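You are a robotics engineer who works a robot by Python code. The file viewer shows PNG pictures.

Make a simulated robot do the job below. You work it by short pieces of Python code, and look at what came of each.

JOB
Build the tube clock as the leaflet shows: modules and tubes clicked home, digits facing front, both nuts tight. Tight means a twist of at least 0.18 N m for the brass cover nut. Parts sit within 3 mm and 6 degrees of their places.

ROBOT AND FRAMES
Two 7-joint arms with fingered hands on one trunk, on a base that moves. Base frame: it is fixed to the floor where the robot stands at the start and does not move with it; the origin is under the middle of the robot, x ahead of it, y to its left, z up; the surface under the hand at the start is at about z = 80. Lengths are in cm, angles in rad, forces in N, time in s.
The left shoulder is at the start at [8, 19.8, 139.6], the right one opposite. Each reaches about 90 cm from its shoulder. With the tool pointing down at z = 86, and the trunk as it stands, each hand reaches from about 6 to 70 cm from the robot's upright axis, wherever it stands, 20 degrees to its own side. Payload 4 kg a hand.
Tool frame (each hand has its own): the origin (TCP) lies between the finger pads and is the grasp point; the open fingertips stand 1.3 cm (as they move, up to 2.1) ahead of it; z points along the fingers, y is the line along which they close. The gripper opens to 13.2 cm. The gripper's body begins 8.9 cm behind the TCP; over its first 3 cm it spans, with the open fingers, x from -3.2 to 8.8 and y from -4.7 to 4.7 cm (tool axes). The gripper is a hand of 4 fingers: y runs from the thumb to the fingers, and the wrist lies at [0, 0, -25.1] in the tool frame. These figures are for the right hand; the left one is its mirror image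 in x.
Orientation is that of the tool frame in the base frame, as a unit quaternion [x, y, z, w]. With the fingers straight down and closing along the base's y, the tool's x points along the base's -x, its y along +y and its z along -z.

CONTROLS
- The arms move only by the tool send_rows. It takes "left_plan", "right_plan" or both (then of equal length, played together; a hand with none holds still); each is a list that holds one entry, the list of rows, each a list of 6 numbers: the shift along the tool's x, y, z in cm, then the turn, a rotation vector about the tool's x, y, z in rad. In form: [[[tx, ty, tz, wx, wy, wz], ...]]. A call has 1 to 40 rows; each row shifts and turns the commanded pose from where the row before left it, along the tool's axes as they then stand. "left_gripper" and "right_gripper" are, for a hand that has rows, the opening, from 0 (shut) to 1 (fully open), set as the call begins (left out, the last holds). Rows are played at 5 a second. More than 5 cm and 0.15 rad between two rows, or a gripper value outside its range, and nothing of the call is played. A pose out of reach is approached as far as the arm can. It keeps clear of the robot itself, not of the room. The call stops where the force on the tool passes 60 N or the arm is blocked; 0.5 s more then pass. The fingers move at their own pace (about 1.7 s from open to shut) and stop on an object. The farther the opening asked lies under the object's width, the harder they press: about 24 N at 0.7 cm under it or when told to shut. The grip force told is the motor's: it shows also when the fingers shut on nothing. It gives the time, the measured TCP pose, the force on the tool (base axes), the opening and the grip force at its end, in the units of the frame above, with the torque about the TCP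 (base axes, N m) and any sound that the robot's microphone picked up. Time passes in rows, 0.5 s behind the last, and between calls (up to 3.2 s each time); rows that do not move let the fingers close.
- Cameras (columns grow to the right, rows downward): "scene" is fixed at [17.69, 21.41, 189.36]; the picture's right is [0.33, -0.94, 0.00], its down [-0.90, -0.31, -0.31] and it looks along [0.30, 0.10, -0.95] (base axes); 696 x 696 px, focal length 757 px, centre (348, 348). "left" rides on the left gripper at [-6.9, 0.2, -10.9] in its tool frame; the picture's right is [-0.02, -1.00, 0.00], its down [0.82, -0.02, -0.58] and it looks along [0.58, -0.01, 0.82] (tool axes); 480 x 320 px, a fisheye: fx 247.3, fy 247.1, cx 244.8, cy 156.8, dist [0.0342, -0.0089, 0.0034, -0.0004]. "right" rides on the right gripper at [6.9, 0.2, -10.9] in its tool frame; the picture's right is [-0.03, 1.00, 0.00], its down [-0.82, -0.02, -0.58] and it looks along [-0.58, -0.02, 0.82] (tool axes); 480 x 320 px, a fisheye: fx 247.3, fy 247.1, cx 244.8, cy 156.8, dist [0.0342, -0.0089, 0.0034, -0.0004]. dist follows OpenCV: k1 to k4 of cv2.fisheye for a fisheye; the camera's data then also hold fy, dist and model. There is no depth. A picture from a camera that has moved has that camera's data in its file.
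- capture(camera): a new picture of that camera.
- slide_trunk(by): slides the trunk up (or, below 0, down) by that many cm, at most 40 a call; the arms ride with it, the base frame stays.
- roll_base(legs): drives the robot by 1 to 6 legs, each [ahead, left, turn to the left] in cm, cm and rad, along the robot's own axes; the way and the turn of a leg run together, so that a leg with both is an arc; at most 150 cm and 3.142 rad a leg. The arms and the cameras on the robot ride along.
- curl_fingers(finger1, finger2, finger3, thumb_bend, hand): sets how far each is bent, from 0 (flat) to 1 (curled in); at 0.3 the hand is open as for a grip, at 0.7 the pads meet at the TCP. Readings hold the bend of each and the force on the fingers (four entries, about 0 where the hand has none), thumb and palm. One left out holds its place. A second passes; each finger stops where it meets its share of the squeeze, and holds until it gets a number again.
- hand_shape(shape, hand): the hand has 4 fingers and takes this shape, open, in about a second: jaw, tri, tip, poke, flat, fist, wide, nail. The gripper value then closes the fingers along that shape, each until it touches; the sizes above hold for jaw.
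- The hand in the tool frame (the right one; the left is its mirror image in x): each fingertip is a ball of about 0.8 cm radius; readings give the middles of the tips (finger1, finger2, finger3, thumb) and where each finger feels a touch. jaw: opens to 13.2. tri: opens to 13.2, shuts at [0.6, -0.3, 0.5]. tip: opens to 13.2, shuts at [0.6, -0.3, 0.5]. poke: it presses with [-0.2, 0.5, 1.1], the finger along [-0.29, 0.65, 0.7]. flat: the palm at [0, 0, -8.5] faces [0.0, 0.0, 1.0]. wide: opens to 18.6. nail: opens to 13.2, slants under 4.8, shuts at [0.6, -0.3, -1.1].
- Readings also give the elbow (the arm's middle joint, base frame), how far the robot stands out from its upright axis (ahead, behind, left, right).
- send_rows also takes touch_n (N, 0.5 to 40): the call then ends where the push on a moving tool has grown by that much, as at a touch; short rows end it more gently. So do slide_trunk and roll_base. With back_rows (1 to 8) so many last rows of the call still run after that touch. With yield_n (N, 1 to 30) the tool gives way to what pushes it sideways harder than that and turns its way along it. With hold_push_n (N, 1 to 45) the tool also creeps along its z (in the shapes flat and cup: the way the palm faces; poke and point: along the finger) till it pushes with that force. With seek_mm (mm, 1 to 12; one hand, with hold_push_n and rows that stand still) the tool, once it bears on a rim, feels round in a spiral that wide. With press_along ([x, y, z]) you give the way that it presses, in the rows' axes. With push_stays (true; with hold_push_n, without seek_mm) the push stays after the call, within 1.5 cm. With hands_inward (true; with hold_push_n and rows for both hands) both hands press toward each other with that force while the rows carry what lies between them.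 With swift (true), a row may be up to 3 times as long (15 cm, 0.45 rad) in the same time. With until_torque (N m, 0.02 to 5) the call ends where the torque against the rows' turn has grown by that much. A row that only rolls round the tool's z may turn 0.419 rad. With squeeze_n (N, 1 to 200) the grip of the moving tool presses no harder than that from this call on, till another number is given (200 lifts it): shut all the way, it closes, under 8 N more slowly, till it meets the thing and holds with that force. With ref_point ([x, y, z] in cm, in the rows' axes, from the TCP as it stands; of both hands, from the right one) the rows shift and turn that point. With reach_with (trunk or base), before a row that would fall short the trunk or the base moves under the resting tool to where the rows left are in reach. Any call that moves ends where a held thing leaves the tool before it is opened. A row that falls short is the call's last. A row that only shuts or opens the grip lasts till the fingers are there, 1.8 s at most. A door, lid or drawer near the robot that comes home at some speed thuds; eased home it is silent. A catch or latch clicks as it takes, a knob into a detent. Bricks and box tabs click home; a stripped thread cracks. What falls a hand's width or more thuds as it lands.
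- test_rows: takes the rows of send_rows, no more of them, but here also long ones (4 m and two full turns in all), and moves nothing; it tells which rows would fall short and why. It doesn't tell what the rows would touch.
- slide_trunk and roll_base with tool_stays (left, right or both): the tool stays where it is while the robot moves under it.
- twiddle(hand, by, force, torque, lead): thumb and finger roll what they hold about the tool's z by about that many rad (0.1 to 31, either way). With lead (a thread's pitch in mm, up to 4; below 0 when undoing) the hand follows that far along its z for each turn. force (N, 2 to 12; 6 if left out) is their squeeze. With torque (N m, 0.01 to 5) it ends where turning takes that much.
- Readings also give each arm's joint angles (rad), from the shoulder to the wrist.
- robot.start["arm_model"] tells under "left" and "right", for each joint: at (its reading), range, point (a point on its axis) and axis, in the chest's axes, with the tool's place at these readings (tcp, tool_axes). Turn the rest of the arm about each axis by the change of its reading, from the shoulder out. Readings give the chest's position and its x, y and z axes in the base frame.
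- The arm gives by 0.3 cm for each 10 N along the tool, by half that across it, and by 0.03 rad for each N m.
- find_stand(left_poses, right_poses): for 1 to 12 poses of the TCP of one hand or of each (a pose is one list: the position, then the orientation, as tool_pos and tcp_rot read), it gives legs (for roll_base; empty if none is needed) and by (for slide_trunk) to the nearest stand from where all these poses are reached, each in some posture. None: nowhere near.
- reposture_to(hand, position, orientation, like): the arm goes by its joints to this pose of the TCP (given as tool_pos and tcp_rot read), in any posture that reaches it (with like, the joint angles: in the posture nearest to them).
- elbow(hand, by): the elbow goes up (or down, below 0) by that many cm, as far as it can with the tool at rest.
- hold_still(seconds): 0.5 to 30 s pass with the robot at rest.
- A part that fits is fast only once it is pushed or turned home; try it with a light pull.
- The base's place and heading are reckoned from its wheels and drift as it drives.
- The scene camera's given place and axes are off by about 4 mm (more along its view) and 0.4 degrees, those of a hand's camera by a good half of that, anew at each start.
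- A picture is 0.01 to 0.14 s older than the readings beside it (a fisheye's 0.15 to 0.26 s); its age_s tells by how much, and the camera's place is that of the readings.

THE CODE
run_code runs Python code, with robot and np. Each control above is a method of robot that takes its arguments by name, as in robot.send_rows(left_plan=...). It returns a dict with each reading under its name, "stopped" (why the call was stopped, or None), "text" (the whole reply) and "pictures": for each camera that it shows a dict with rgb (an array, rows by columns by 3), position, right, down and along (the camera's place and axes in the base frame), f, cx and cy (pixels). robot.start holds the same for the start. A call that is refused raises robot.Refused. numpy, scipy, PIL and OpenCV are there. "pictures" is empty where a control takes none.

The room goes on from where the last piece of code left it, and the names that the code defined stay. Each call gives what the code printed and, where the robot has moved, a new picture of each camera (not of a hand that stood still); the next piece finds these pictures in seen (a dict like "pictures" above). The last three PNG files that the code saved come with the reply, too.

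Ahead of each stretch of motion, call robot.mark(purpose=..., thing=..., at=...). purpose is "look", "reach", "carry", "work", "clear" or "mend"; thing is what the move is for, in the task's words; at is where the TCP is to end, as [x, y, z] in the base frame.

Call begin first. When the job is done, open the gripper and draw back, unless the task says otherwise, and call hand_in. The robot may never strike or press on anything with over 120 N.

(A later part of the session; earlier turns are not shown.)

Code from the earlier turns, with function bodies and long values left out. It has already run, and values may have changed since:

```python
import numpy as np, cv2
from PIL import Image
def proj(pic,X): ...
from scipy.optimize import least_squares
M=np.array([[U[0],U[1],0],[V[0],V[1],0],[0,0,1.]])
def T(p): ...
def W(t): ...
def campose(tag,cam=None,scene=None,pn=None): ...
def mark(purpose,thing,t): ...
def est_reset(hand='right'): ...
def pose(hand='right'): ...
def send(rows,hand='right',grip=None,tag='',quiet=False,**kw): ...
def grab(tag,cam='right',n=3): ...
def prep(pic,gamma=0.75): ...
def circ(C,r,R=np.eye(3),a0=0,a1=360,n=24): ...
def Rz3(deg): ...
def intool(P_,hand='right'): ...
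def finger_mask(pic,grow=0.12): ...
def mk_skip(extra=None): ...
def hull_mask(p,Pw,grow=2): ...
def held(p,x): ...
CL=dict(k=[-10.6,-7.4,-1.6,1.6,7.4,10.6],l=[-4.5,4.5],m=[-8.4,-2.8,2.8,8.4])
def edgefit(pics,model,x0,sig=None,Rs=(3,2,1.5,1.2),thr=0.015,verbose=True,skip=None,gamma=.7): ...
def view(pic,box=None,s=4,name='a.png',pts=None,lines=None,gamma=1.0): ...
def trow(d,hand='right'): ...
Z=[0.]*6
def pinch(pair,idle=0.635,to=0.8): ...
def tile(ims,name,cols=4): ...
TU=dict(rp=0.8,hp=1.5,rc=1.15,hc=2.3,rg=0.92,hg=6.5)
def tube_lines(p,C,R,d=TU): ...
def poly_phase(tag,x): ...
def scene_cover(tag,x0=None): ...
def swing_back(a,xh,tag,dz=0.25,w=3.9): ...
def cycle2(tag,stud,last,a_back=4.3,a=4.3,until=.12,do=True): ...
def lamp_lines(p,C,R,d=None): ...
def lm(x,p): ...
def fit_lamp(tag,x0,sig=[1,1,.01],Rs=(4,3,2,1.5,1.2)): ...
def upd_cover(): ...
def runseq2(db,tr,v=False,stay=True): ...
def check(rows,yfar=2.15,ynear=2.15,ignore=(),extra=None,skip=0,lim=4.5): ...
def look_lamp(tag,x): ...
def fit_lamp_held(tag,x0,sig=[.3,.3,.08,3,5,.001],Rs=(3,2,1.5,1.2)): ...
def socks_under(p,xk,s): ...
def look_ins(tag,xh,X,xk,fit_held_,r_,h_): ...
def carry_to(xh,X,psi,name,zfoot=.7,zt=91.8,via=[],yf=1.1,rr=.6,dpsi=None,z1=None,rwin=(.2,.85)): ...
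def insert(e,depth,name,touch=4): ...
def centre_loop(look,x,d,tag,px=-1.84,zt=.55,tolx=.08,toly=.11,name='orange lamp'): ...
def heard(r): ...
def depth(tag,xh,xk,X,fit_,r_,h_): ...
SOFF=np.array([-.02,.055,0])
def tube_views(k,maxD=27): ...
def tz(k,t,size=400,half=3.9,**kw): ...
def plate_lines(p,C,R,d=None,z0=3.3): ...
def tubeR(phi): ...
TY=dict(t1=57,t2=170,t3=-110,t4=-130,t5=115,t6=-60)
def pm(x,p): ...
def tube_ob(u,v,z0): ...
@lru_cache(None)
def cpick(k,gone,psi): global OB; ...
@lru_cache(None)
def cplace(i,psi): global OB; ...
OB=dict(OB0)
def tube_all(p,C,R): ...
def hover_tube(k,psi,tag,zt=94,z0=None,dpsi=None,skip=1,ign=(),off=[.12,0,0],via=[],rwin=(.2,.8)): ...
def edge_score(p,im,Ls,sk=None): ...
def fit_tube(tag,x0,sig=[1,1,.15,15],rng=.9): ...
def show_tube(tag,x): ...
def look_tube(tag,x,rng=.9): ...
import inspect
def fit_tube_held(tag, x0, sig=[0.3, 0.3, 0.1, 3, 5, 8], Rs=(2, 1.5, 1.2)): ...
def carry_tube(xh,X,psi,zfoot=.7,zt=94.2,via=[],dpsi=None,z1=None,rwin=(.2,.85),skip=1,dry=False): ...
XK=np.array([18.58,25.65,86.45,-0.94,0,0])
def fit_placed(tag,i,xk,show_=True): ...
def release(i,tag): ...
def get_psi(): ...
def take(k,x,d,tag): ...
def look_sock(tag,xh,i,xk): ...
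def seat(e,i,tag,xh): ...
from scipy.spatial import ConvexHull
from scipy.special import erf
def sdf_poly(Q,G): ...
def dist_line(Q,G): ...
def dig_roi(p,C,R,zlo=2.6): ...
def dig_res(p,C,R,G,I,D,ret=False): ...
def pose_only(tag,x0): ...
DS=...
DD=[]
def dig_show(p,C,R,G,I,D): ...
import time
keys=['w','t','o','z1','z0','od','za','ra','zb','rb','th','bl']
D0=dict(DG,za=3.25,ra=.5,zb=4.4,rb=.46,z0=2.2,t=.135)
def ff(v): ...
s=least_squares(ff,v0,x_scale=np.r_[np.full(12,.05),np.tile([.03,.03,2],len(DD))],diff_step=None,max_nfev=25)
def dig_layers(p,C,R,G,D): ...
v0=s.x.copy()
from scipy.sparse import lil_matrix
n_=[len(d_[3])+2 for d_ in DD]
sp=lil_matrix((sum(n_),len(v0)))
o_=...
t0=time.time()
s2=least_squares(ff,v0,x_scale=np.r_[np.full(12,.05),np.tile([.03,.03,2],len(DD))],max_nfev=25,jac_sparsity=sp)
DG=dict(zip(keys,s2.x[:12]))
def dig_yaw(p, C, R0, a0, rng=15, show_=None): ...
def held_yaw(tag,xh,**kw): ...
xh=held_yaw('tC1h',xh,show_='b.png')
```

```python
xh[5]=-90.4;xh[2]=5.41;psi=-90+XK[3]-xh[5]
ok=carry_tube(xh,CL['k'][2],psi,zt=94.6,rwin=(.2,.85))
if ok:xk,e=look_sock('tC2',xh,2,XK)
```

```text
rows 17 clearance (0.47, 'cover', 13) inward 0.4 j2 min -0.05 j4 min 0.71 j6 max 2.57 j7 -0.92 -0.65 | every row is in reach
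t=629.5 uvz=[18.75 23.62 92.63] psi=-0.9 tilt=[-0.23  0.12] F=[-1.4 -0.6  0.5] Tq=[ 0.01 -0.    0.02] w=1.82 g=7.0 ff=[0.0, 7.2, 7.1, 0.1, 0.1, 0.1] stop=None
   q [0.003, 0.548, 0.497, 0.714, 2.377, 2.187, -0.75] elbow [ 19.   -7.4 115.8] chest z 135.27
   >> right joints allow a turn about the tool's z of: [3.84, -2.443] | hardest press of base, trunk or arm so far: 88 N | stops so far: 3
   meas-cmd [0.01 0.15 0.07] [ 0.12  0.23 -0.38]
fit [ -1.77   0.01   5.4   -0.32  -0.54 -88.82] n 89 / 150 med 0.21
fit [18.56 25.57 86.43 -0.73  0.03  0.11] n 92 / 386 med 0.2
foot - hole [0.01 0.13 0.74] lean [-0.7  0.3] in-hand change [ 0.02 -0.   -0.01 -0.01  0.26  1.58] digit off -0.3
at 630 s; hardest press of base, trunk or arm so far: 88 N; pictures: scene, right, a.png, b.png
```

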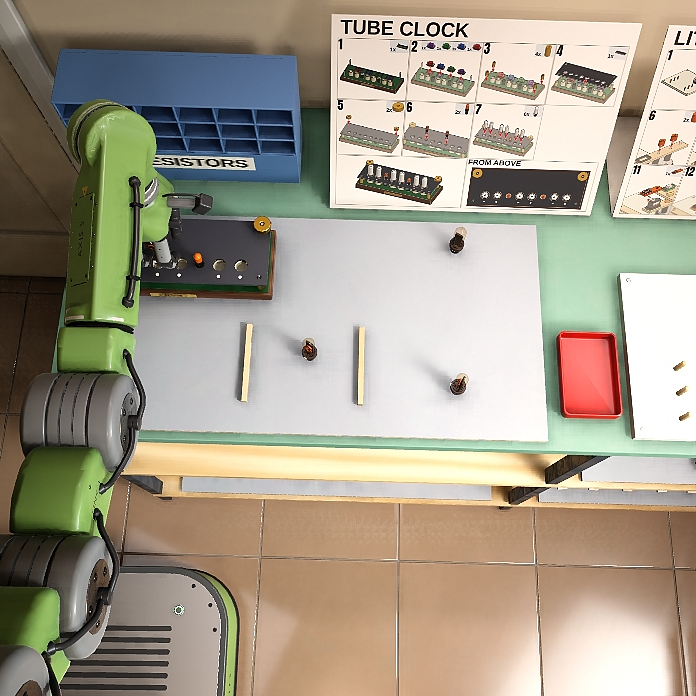

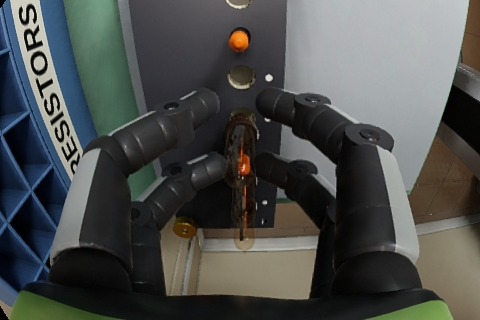

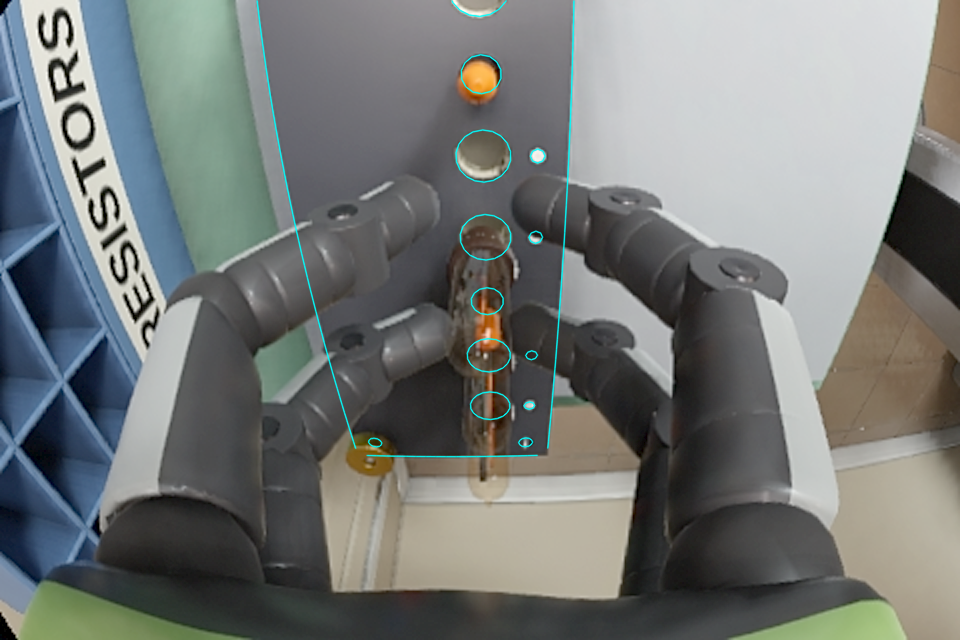

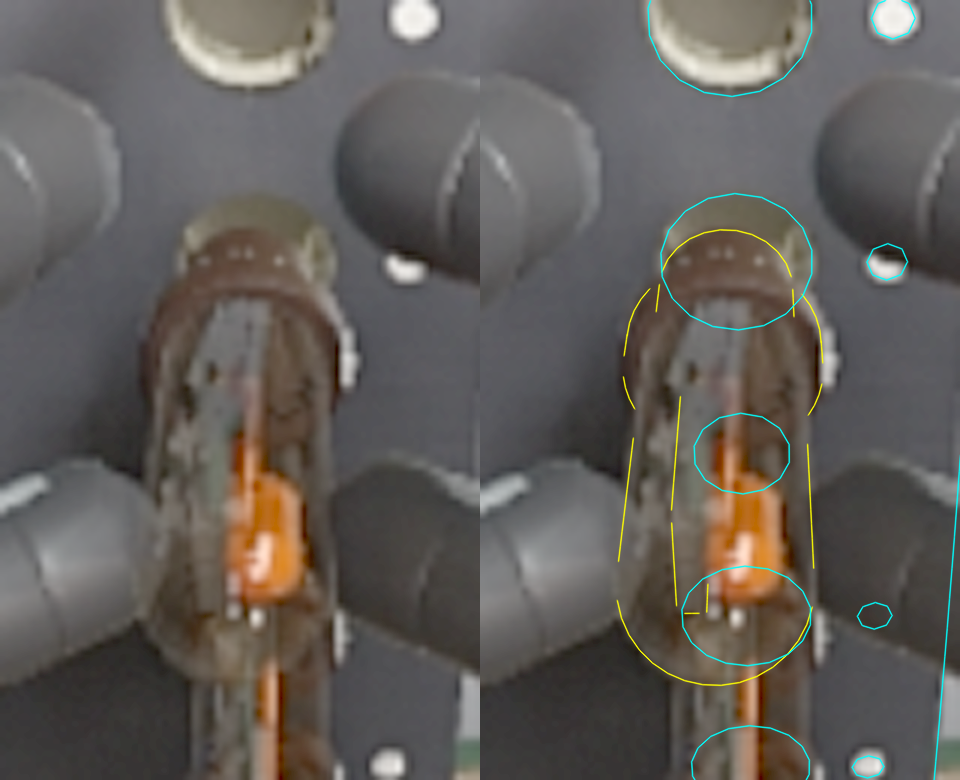

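```python
def soft(e,g=.65):
    d=e-SOFF;return np.r_[d[:2]*g,d[2]]+SOFF
sn,f=seat(soft(e),2,'tC3',xh)
```

```text
t=632.4 uvz=[18.74 23.61 90.5 ] psi=-0.8 tilt=[-0.32  0.05] F=[-1.5 -1.6  1.6] Tq=[-0.    0.03  0.01] w=1.82 g=8.4 ff=[0.0, 8.6, 7.9, 0.0, 0.0, 0.0] stop=stopped in row 12 (right hand): the force on the tool changed by as much as was asked; the commanded pose now lies on the row's line, as far along as the tool got
   q [0.003, 0.56, 0.438, 0.71, 2.424, 2.108, -0.705] elbow [ 19.   -7.3 115. ] chest z 135.26
   >> right joints allow a turn about the tool's z of: [3.665, -2.443] | heard: snap | hardest press of base, trunk or arm so far: 88 N | stops so far: 3 | stopped in row 12 (right hand): the force on the tool changed by as much as was asked; the commanded pose now lies on the row's line, as far along as the tool got
foot below cover top 1.34 [[1.82, 1.62, 0.46], [-1.84, 1.4, 0.26], [-1.81, -1.46, 0.32], [1.76, -1.67, 0.44]]
t=633.5 uvz=[18.71 23.68 90.32] psi=-0.8 tilt=[-0.27  0.37] F=[-2.1 -1.3  8.3] Tq=[-0.02  0.11  0.08] w=1.82 g=9.9 ff=[0.0, 10.4, 9.1, 0.1, 0.0, 0.0] stop=None
   q [0.003, 0.565, 0.429, 0.709, 2.436, 2.094, -0.698] elbow [ 19.1  -7.4 115.1] chest z 135.31
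   >> right joints allow a turn about the tool's z of: [3.665, -2.443] | hardest press of base, trunk or arm so far: 88 N | stops so far: 3
pull [-0.2 -0.6 -1.8] z [18.64 23.54 90.51] [0.0, 7.2, 6.7, 0.0, 0.0, 0.0] []
fit [18.54 25.61 86.5  -0.88  0.03  0.17] n 143 / 386 med 0.17
foot-hole [-0.1   0.13 -1.39]
at 635 s; hardest press of base, trunk or arm so far: 88 N; pictures: scene, right, b.png
```

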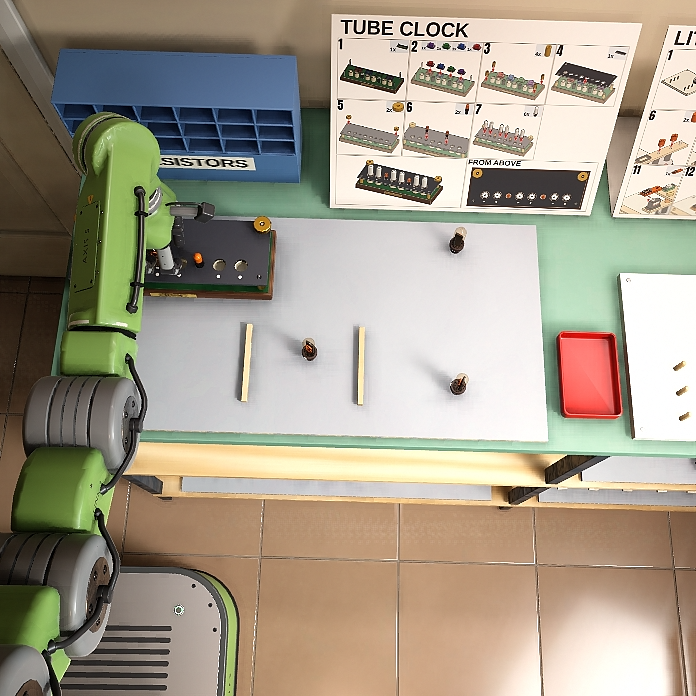

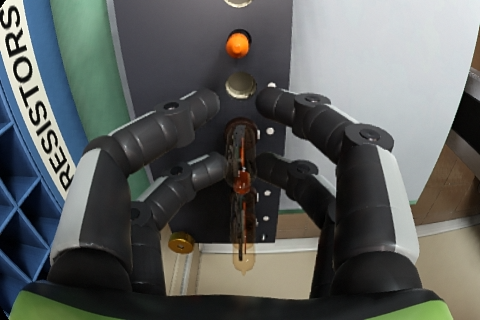

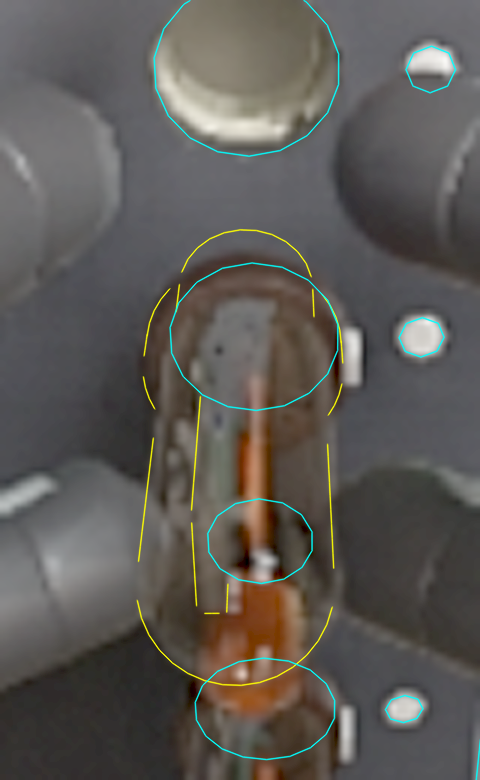

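```python
def fit_tube(tag,x0,sig=None,rng=.9):
    p=campose(tag);im=prep(p,.7);sk=mk_skip();x0=np.array(x0,float);g=np.arange(-rng,rng+.01,.075)
    S=[(edge_score(p,im,tube_lines(p,W(x0[:3]+[a,b,0]),np.eye(3)),sk),a,b) for a in g for b in g];_,a,b=max(S);x=x0[:3]+[a,b,0]
    x=edgefit([p],lambda x,pp:tube_lines(pp,W(x),np.eye(3)),x,sig=[1,1,.1],skip=sk,Rs=(2,1.5,1.2))
    u=dig_yaw(p,W(x),M.T,x0[3]);return np.r_[x,u[2]]
def take(k,x,d,tag):
    x,d,ok=centre_loop(look_tube,x,d,tag,px=-1.81,zt=.5,name='tube',tolx=.09,toly=.13);print(ok,d.round(2))
    if not ok:return x,None
    if not pinch('far',.655):return x,None
    OB.pop(k,None);yh=(x[3]-get_psi()+180)%360-180
    grab(tag+'h');xh0=np.r_[intool(x[:3]),0,0,yh];print('before',xh0.round(2))
    xh=held_yaw(tag+'h',xh0,show_='a.png');p=campose(tag+'h');C,R=held(p,[*xh[:5],0])
    tile([view(p,(200,70,280,210),6,None,gamma=.7),view(p,(200,70,280,210),6,None,lines=tube_all(p,C,R@Rz3(xh[5])),gamma=.7)],'b.png',2);return x,xh
release(2,'tC4');TY['t3']=-122
res=hover_tube('t3',-31,'tD0',zt=94.3,skip=1,off=[.2,-.05,0.05],rwin=(.25,.85))
if res:x,d=res
```

```text
open [[1.78, 2.21, 0.46], [-1.78, 2.25, 0.39], [-1.81, -2.25, 0.46], [1.8, -2.42, 0.49]] [0.1, 0.0, 0.1, 0.0, 0.0, 0.0]
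fit [18.7  25.67 86.55 -0.86 -0.02  0.18] n 142 / 386 med 0.16
fit [ 17.02  23.59  85.16 -80.89] n 92 / 150 med 0.26
placed 2 digit off 10.0 pos off [-0.02  0.05  0.02]
rows 16 clearance (0.78, 't3', 12) inward -0.0 j2 min 0.12 j4 min 0.71 j6 max 2.48 j7 -0.93 -0.71 | every row is in reach
t=639.0 uvz=[40.9  10.11 88.77] psi=-30.8 tilt=[0. 0.] F=[ 0.  -0.2  0. ] Tq=[ 0.02  0.02 -0.01] w=3.01 g=0.0 ff=[0.1, 0.1, 0.0, 0.1, 0.0, 0.0] stop=None
   q [0.482, 0.15, 0.679, 0.988, 2.309, 2.288, -0.771] elbow [ 27.  -16.8 110.1] chest z 135.28
   >> right joints allow a turn about the tool's z of: [3.84, -2.443] | hardest press of base, trunk or arm so far: 88 N | stops so far: 3
   meas-cmd [-0.15 -0.17  0.07] [ 0.   -0.    0.18]
fit [39.52 11.23 81.01] n 78 / 84 med 0.13
glass in tool [-1.79 -0.12  2.77] digit az -123.0
at 639 s; hardest press of base, trunk or arm so far: 88 N; pictures: scene, right, a.png, b.png
```

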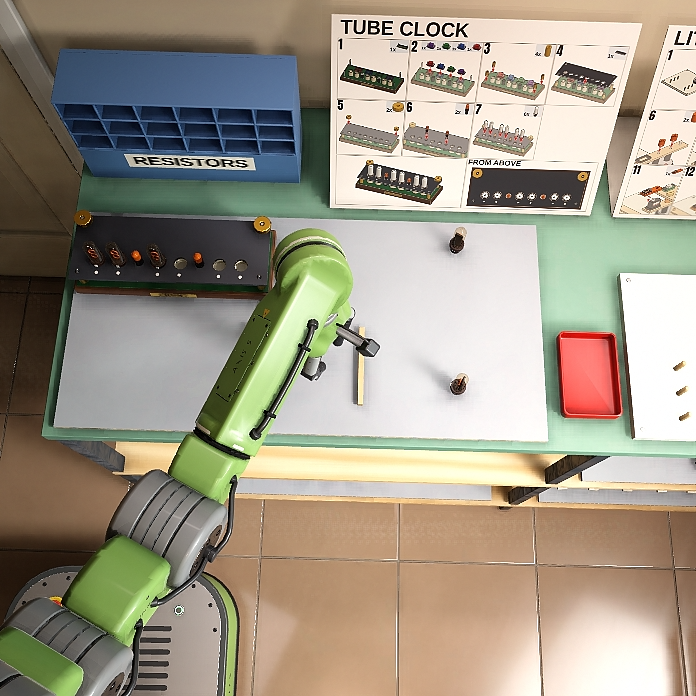

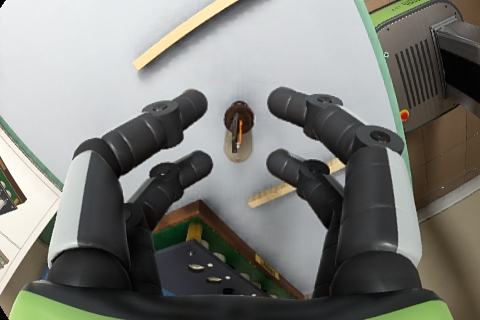

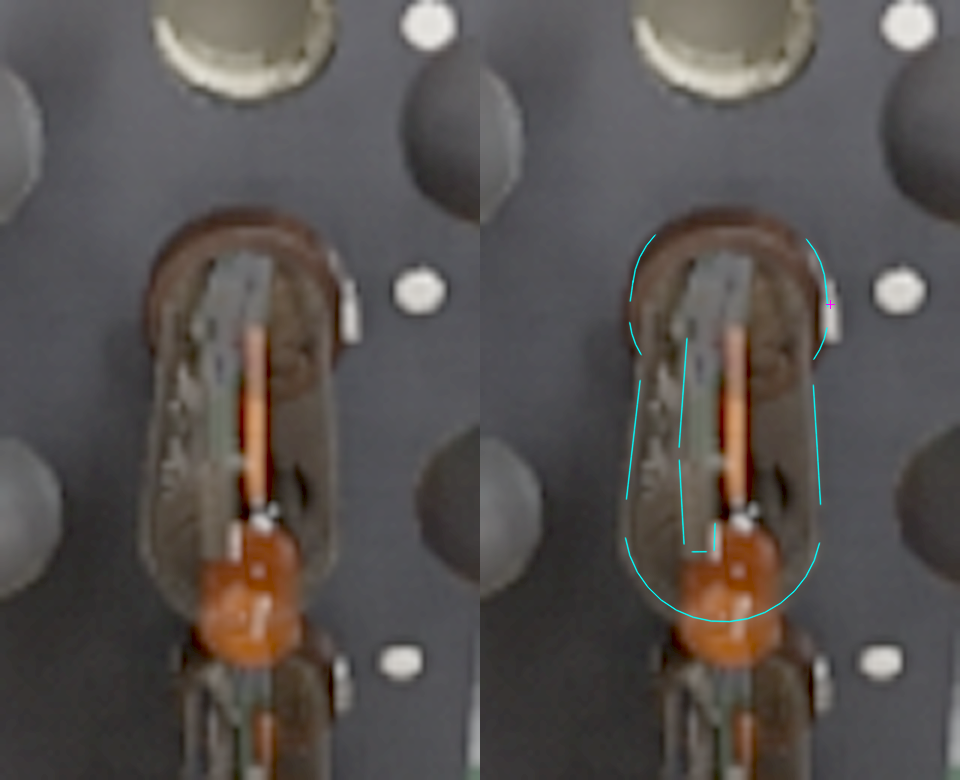

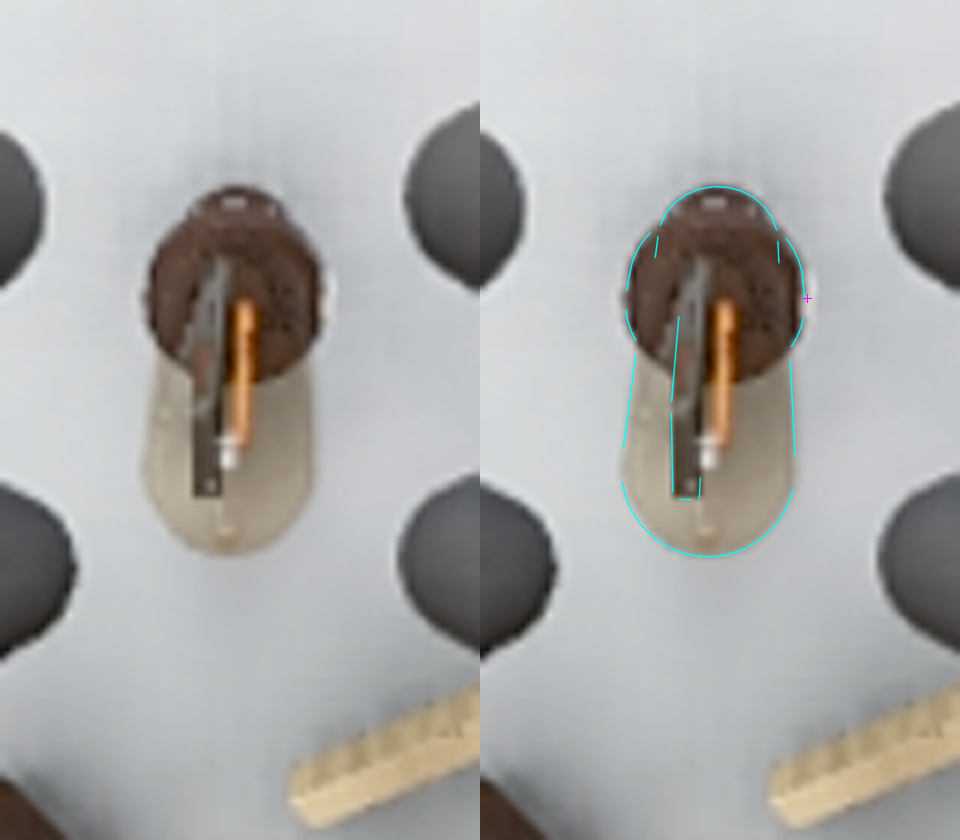

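```python
x,xh=take('t3',x,d,'tD1')
```

```text
fit [39.51 11.23 81.04] n 79 / 84 med 0.19
glass in tool [-1.83 -0.05  0.48] digit az -121.8
True [-1.83 -0.05  0.48]
pinch ff [0.0, 7.4, 7.4, 0.0, 0.1, 0.0] tips [[1.78, 1.7, 0.48], [-1.78, 1.42, 0.35], [-1.79, -1.48, 0.33], [1.8, -1.69, 0.43]] touch [None, [-1.91, 0.7, 0.31], [-1.83, -1.0, 0.28], None] F [ 1.   0.3 -0.8] None
before [ -1.83  -0.05   5.43   0.     0.   -90.92]
tD1h [-1.88 -0.07  5.38  0.11 -0.69] [ -0.05  -0.02 -97.27]
at 641 s; hardest press of base, trunk or arm so far: 88 N; pictures: scene, right, a.png, b.png
```

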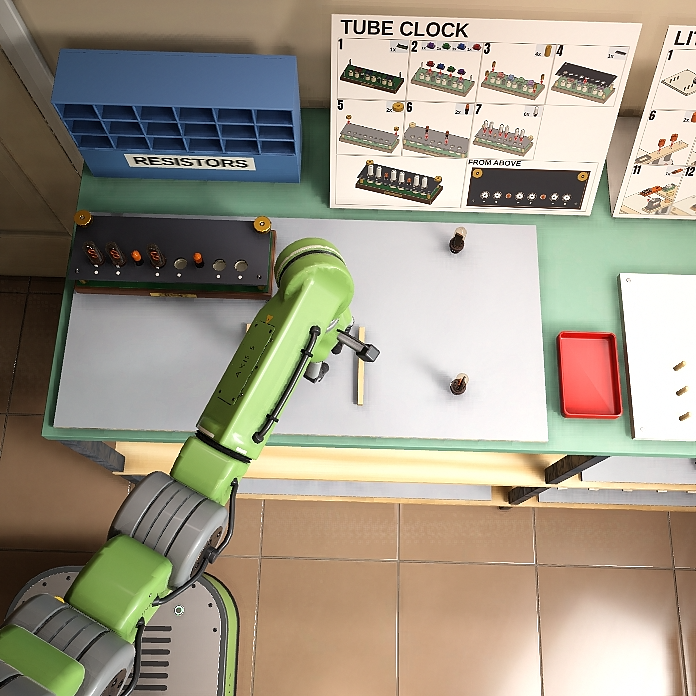

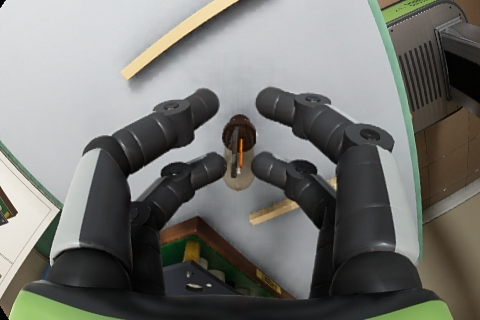

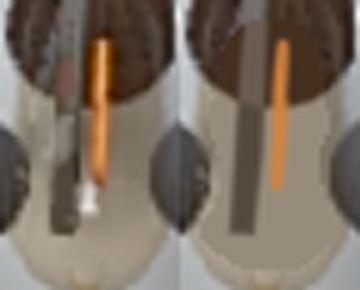

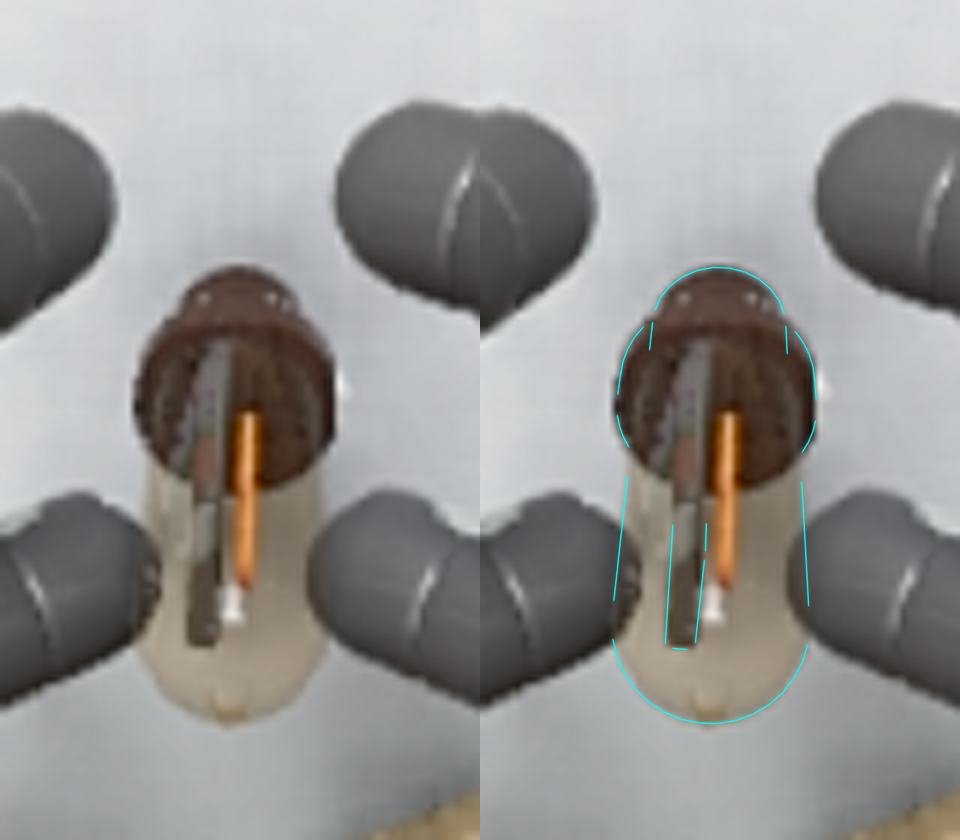

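```python
def yaw_curve(tag,xh,rng=np.arange(-104,-80,2.)):
    p=campose(tag,pn=np.zeros(6));x5=edgefit([p],lambda x,pp:tube_lines(pp,*held(pp,[*x,0])),xh[:5],sig=[.3,.3,.1,.5,1],Rs=(2,1.5,1.2),skip=mk_skip(),verbose=False)
    C,R0=held(p,[*x5,0]);G,I=dig_roi(p,C,R0);o=[]
    for a in rng:
        s=least_squares(lambda u:np.r_[dig_res(p,C+R0@[u[0],u[1],0],R0@Rz3(a),G,I,DG),u/.03*.1],[0,0],x_scale=.03,max_nfev=8);o.append(s.cost)
    o=np.array(o);print(tag,x5.round(2),' '.join('%d:%.2f'%(a,c-o.min()) for a,c in zip(rng,o)))
for t in('tD10','tD1h','tC10','tC1h','tB10','tB1h'):yaw_curve(t,np.r_[-1.83,-.05,5.42,0,0,0])
b=(215,110,265,195);tile([view(campose(t),b,7,None,gamma=.8) for t in('tD10','tD1h','tC1h','tB1h')],'a.png',4)
```

```text
tD10 [-1.81 -0.06  5.41  0.13  0.02] -104:0.51 -102:0.42 -100:0.35 -98:0.27 -96:0.18 -94:0.08 -92:0.00 -90:0.00 -88:0.10 -86:0.20 -84:0.28 -82:0.36
tD1h [-1.87 -0.07  5.36  0.07 -0.41] -104:0.43 -102:0.27 -100:0.13 -98:0.00 -96:0.01 -94:0.04 -92:0.10 -90:0.17 -88:0.28 -86:0.38 -84:0.48 -82:0.58
tC10 [-1.77  0.03  5.44  0.15 -0.02] -104:0.59 -102:0.48 -100:0.39 -98:0.28 -96:0.16 -94:0.06 -92:0.04 -90:0.00 -88:0.06 -86:0.16 -84:0.27 -82:0.39
tC1h [-1.79  0.01  5.36 -0.14 -0.56] -104:0.37 -102:0.26 -100:0.18 -98:0.12 -96:0.07 -94:0.02 -92:0.01 -90:0.00 -88:0.04 -86:0.13 -84:0.25 -82:0.38
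tB10 [-1.74 -0.12  5.42  0.15  0.43] -104:1.05 -102:0.73 -100:0.41 -98:0.11 -96:0.00 -94:0.17 -92:0.36 -90:0.65 -88:1.01 -86:1.39 -84:1.78 -82:2.12
tB1h [-1.85 -0.06  5.37  0.13 -0.18] -104:0.97 -102:0.64 -100:0.29 -98:0.00 -96:0.01 -94:0.24 -92:0.39 -90:0.65 -88:1.03 -86:1.38 -84:1.72 -82:2.07
at 641 s; hardest press of base, trunk or arm so far: 88 N; pictures: a.png
```

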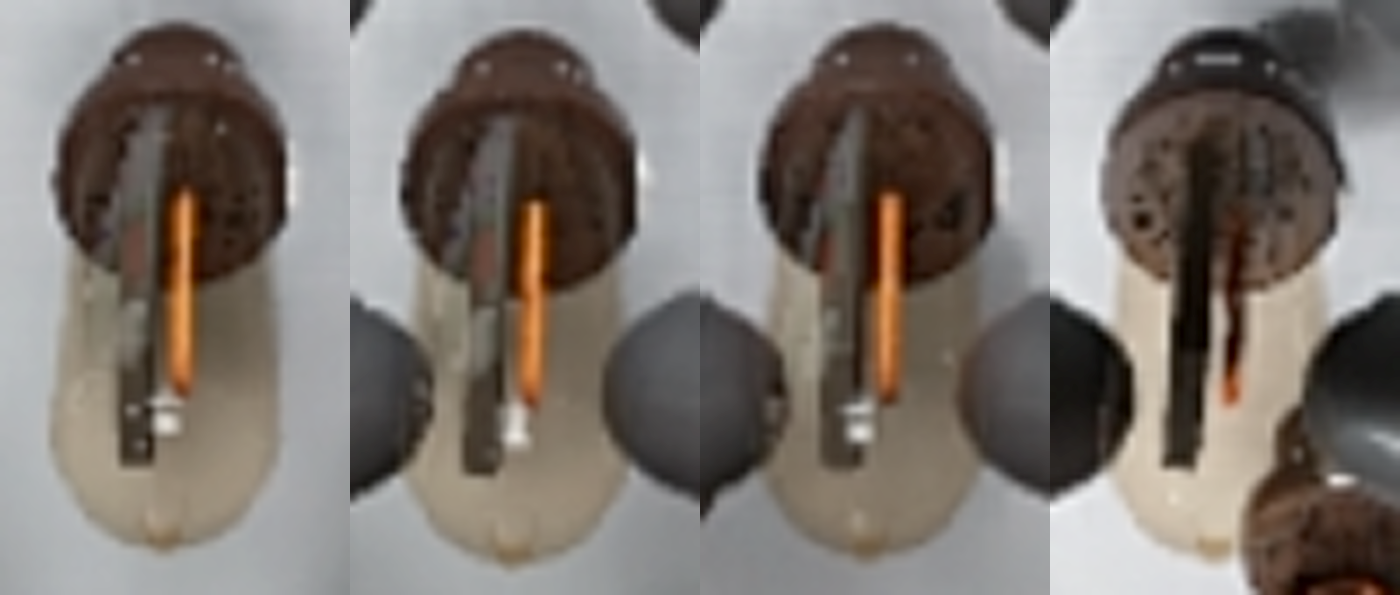

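```python
xh[5]=-94.5;xh[2]=5.40;psi=-90+XK[3]-xh[5]
ok=carry_tube(xh,CL['k'][3],psi,zt=94.8,rwin=(.2,.85))
if ok:xk,e=look_sock('tD2',xh,3,XK)
```

```text
rows 16 clearance (0.47, 'cover', 12) inward -0.0 j2 min 0.13 j4 min 0.71 j6 max 2.5 j7 -1.02 -0.72 | every row is in reach
t=644.7 uvz=[22.13 23.52 92.38] psi=3.3 tilt=[ 0.14 -0.18] F=[ 0.7 -0.2  0.2] Tq=[-0.    0.02  0.  ] w=1.82 g=6.9 ff=[0.0, 7.3, 7.3, 0.0, 0.1, 0.0] stop=None
   q [0.059, 0.555, 0.489, 0.709, 2.372, 2.183, -0.88] elbow [ 20.3  -7.2 115.6] chest z 135.31
   >> right joints allow a turn about the tool's z of: [3.84, -2.269] | hardest press of base, trunk or arm so far: 88 N | stops so far: 3
   meas-cmd [ 0.11  0.06 -0.17] [-0.18 -0.14 -0.21]
fit [ -1.88  -0.09   5.38   0.54  -0.25 -90.34] n 88 / 150 med 0.24
fit [18.57 25.71 86.62 -0.81  0.02  0.16] n 99 / 386 med 0.14
foot - hole [ 0.04 -0.05  0.49] lean [-0.7 -0.1] in-hand change [-0.   -0.02 -0.02  0.43  0.44  4.16] digit off -0.2
at 645 s; hardest press of base, trunk or arm so far: 88 N; pictures: scene, right, a.png, b.png
```

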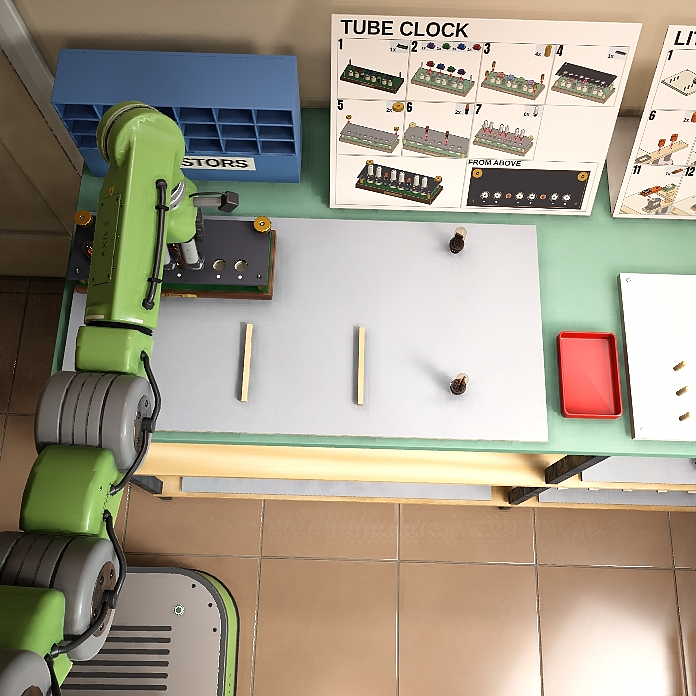

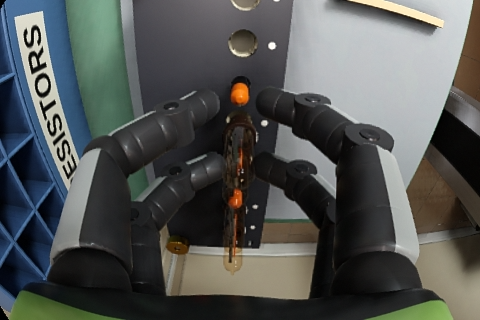

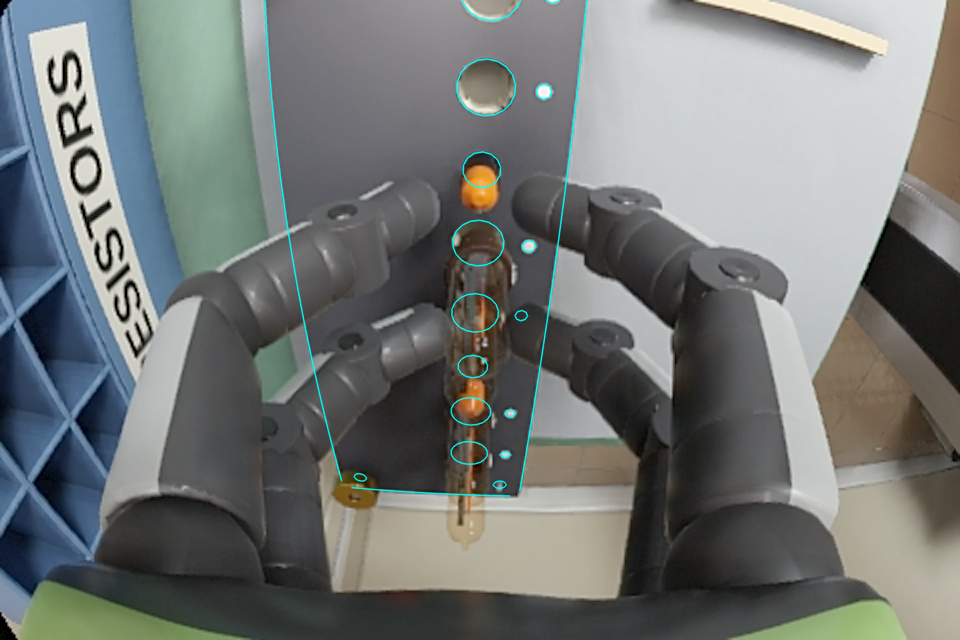

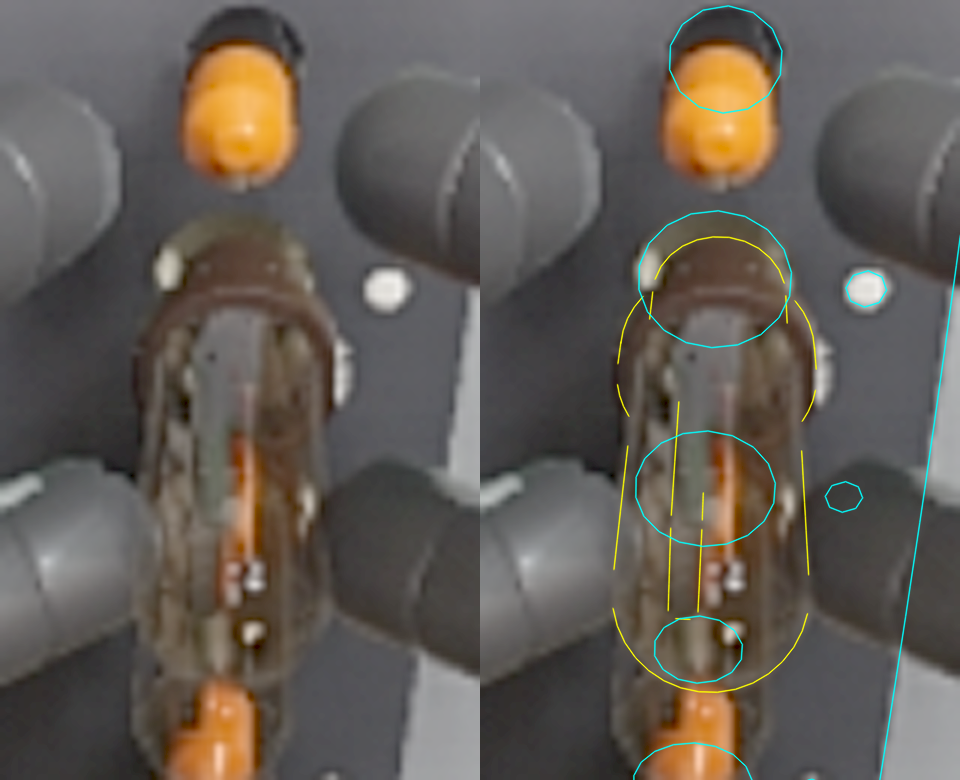

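```python
sn,f=seat(soft(e+[0,0,.06]),3,'tD3',xh)
```

```text
t=647.6 uvz=[21.95 23.54 90.46] psi=3.4 tilt=[ 0.14 -0.18] F=[1.  0.1 0.5] Tq=[-0.02  0.02  0.01] w=1.82 g=8.4 ff=[0.0, 8.8, 8.0, 0.0, 0.0, 0.0] stop=stopped in row 12 (right hand): the force on the tool changed by as much as was asked; the commanded pose now lies on the row's line, as far along as the tool got
   q [0.058, 0.579, 0.426, 0.696, 2.419, 2.107, -0.833] elbow [ 20.1  -7.4 115.6] chest z 135.31
   >> right joints allow a turn about the tool's z of: [3.84, -2.269] | heard: snap | hardest press of base, trunk or arm so far: 88 N | stops so far: 3 | stopped in row 12 (right hand): the force on the tool changed by as much as was asked; the commanded pose now lies on the row's line, as far along as the tool got
foot below cover top 1.5 [[1.78, 1.7, 0.48], [-1.75, 1.41, 0.22], [-1.79, -1.48, 0.33], [1.8, -1.69, 0.43]]
t=648.5 uvz=[22.03 23.66 90.28] psi=3.4 tilt=[-0.09 -0.07] F=[-0.1 -2.6  7.2] Tq=[-0.06  0.13  0.05] w=1.82 g=9.8 ff=[0.1, 10.4, 8.2, 0.0, 0.1, 0.0] stop=None
   q [0.059, 0.586, 0.415, 0.693, 2.429, 2.094, -0.829] elbow [ 20.4  -7.4 115.5] chest z 135.26
   >> right joints allow a turn about the tool's z of: [3.84, -2.269] | hardest press of base, trunk or arm so far: 88 N | stops so far: 3
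pull [-1.  -2.5 -1.1] z [22.   23.69 90.4 ] [0.0, 9.0, 6.6, 0.1, 0.0, 0.0] []
fit [18.59 25.68 86.39 -0.98 -0.03  0.13] n 170 / 386 med 0.16
foot-hole [-0.01  0.16 -1.4 ]
at 650 s; hardest press of base, trunk or arm so far: 88 N; pictures: scene, right, b.png
```

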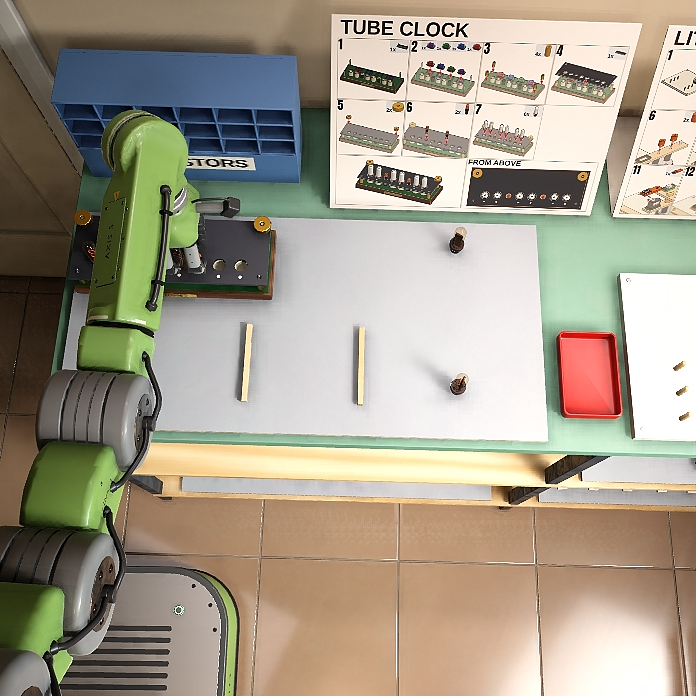

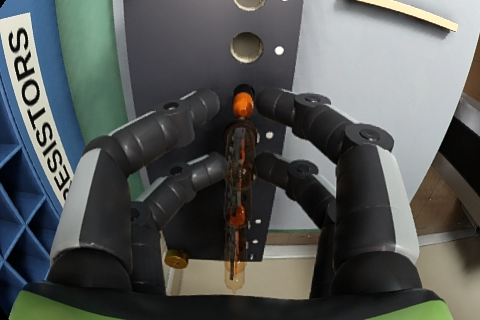

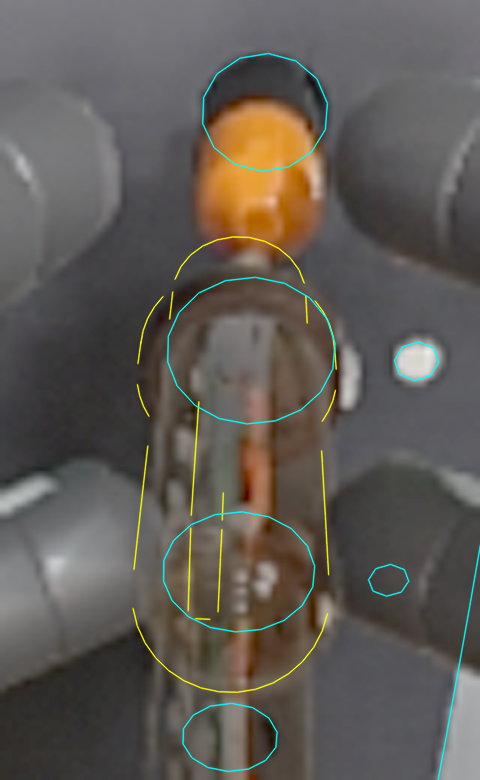

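```python
mark('work','tube',T(pose()[0])+[0,0,.15])
r=send([trow([0,-.05,.16])]+[Z]*2,quiet=True);est_reset();f=(M@np.array(r['right_mean force'])).round(1);print(f,T(pose()[0]).round(2),[l for l in r['text'].split('\n') if 'heard' in l])
if f[2]<-2:
    release(3,'tD4')
    res=hover_tube('t2',-103,'tE0',zt=94.3,skip=1,off=[.2,-.05,0.05],rwin=(.25,.85))
    if res:x,d=res
```

```text
[-2.2 -0.4 -4.9] [21.94 23.69 90.64] []
open [[1.8, 2.17, 0.54], [-1.8, 2.3, 0.45], [-1.8, -2.32, 0.47], [1.79, -2.34, 0.47]] [0.1, 0.1, 0.0, 0.0, 0.0, 0.0]
fit [18.59 25.63 86.55 -0.87 -0.04  0.18] n 187 / 386 med 0.19
fit [ 20.15  23.47  85.12 -95.01] n 70 / 150 med 0.28
placed 3 digit off -4.1 pos off [ 0.01  0.03 -0.  ]
rows 26 clearance (0.65, 't2', 22) inward -0.0 j2 min 0.32 j4 min 0.7 j6 max 2.43 j7 -1.12 0.24 | every row is in reach
t=657.5 uvz=[61.11  4.58 88.68] psi=-102.7 tilt=[-0.11  0.03] F=[ 0.3 -0.4 -1. ] Tq=[-0.04  0.02  0.02] w=2.99 g=0.1 ff=[0.0, 0.1, 0.1, 0.1, 0.0, 0.0] stop=None
   q [0.853, 0.637, 0.239, 0.817, 2.431, 2.089, 0.234] elbow [ 38.  -15.6 113.9] chest z 135.35
   >> right joints allow a turn about the tool's z of: [2.793, -3.316] | hardest press of base, trunk or arm so far: 88 N | stops so far: 3
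   meas-cmd [ 0.11 -0.07 -0.02] [0.03 0.11 0.29]
fit [61.32  6.3  81.05] n 80 / 84 med 0.25
glass in tool [-1.7   0.11  2.69] digit az 165.1
at 658 s; hardest press of base, trunk or arm so far: 88 N; pictures: scene, right, a.png, b.png
```

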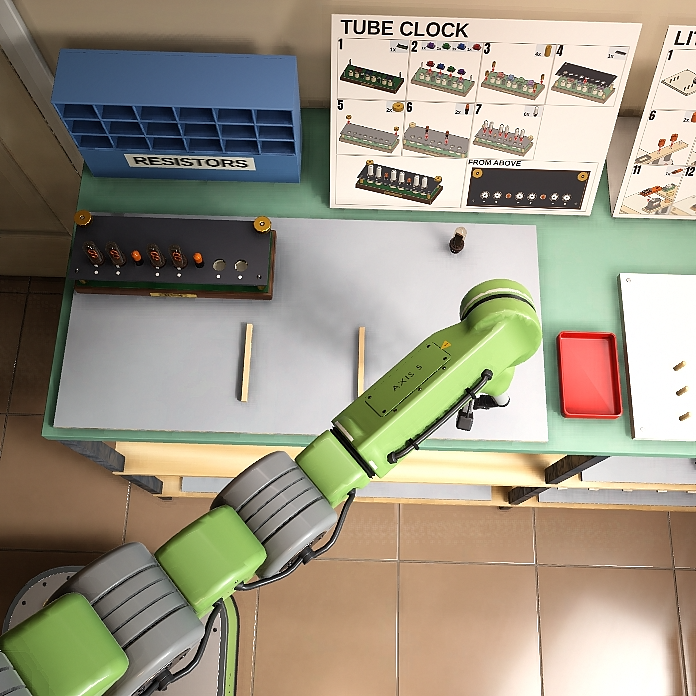

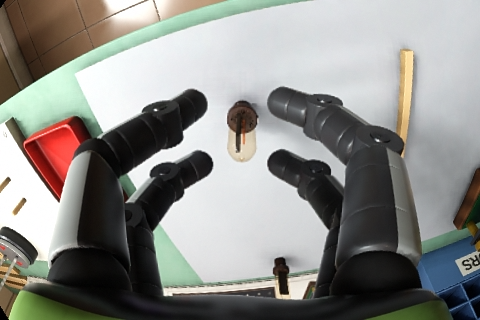

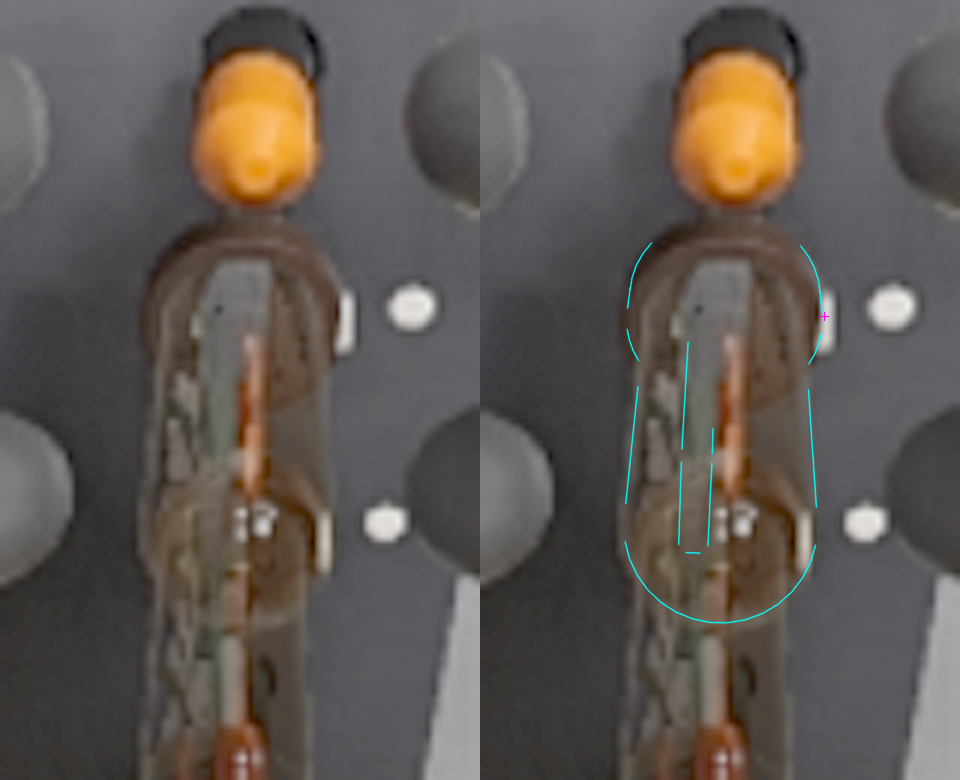

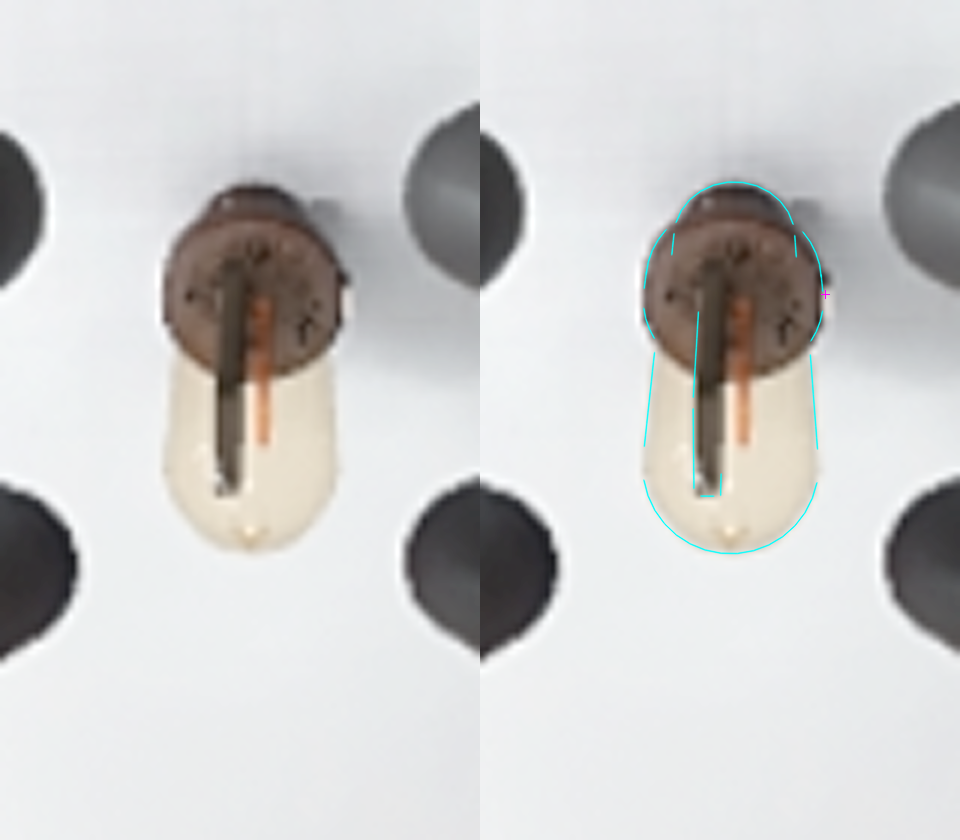

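```python
x,xh=take('t2',x,d,'tE1')
```

```text
fit [61.5   6.43 81.06] n 79 / 84 med 0.17
glass in tool [-1.95 -0.18  0.5 ] digit az 163.8
fit [61.51  6.28 81.03] n 81 / 84 med 0.19
glass in tool [-1.69 -0.13  0.53] digit az 164.9
fit [61.46  6.37 81.03] n 80 / 84 med 0.24
glass in tool [-1.83 -0.    0.5 ] digit az 165.1
True [-1.83 -0.    0.5 ]
pinch ff [0.1, 7.3, 7.3, 0.0, 0.0, 0.0] tips [[1.81, 1.69, 0.47], [-1.84, 1.52, 0.2], [-1.79, -1.4, 0.3], [1.78, -1.67, 0.49]] touch [None, [-1.89, 0.88, 0.22], [-1.84, -0.89, 0.3], None] F [0.  0.4 0.6] None
before [ -1.84  -0.02   5.45   0.     0.   -92.15]
tE1h [-1.91  0.03  5.41 -0.18 -0.59] [ -0.04  -0.03 -93.4 ]
at 662 s; hardest press of base, trunk or arm so far: 88 N; pictures: scene, right, a.png, b.png
```

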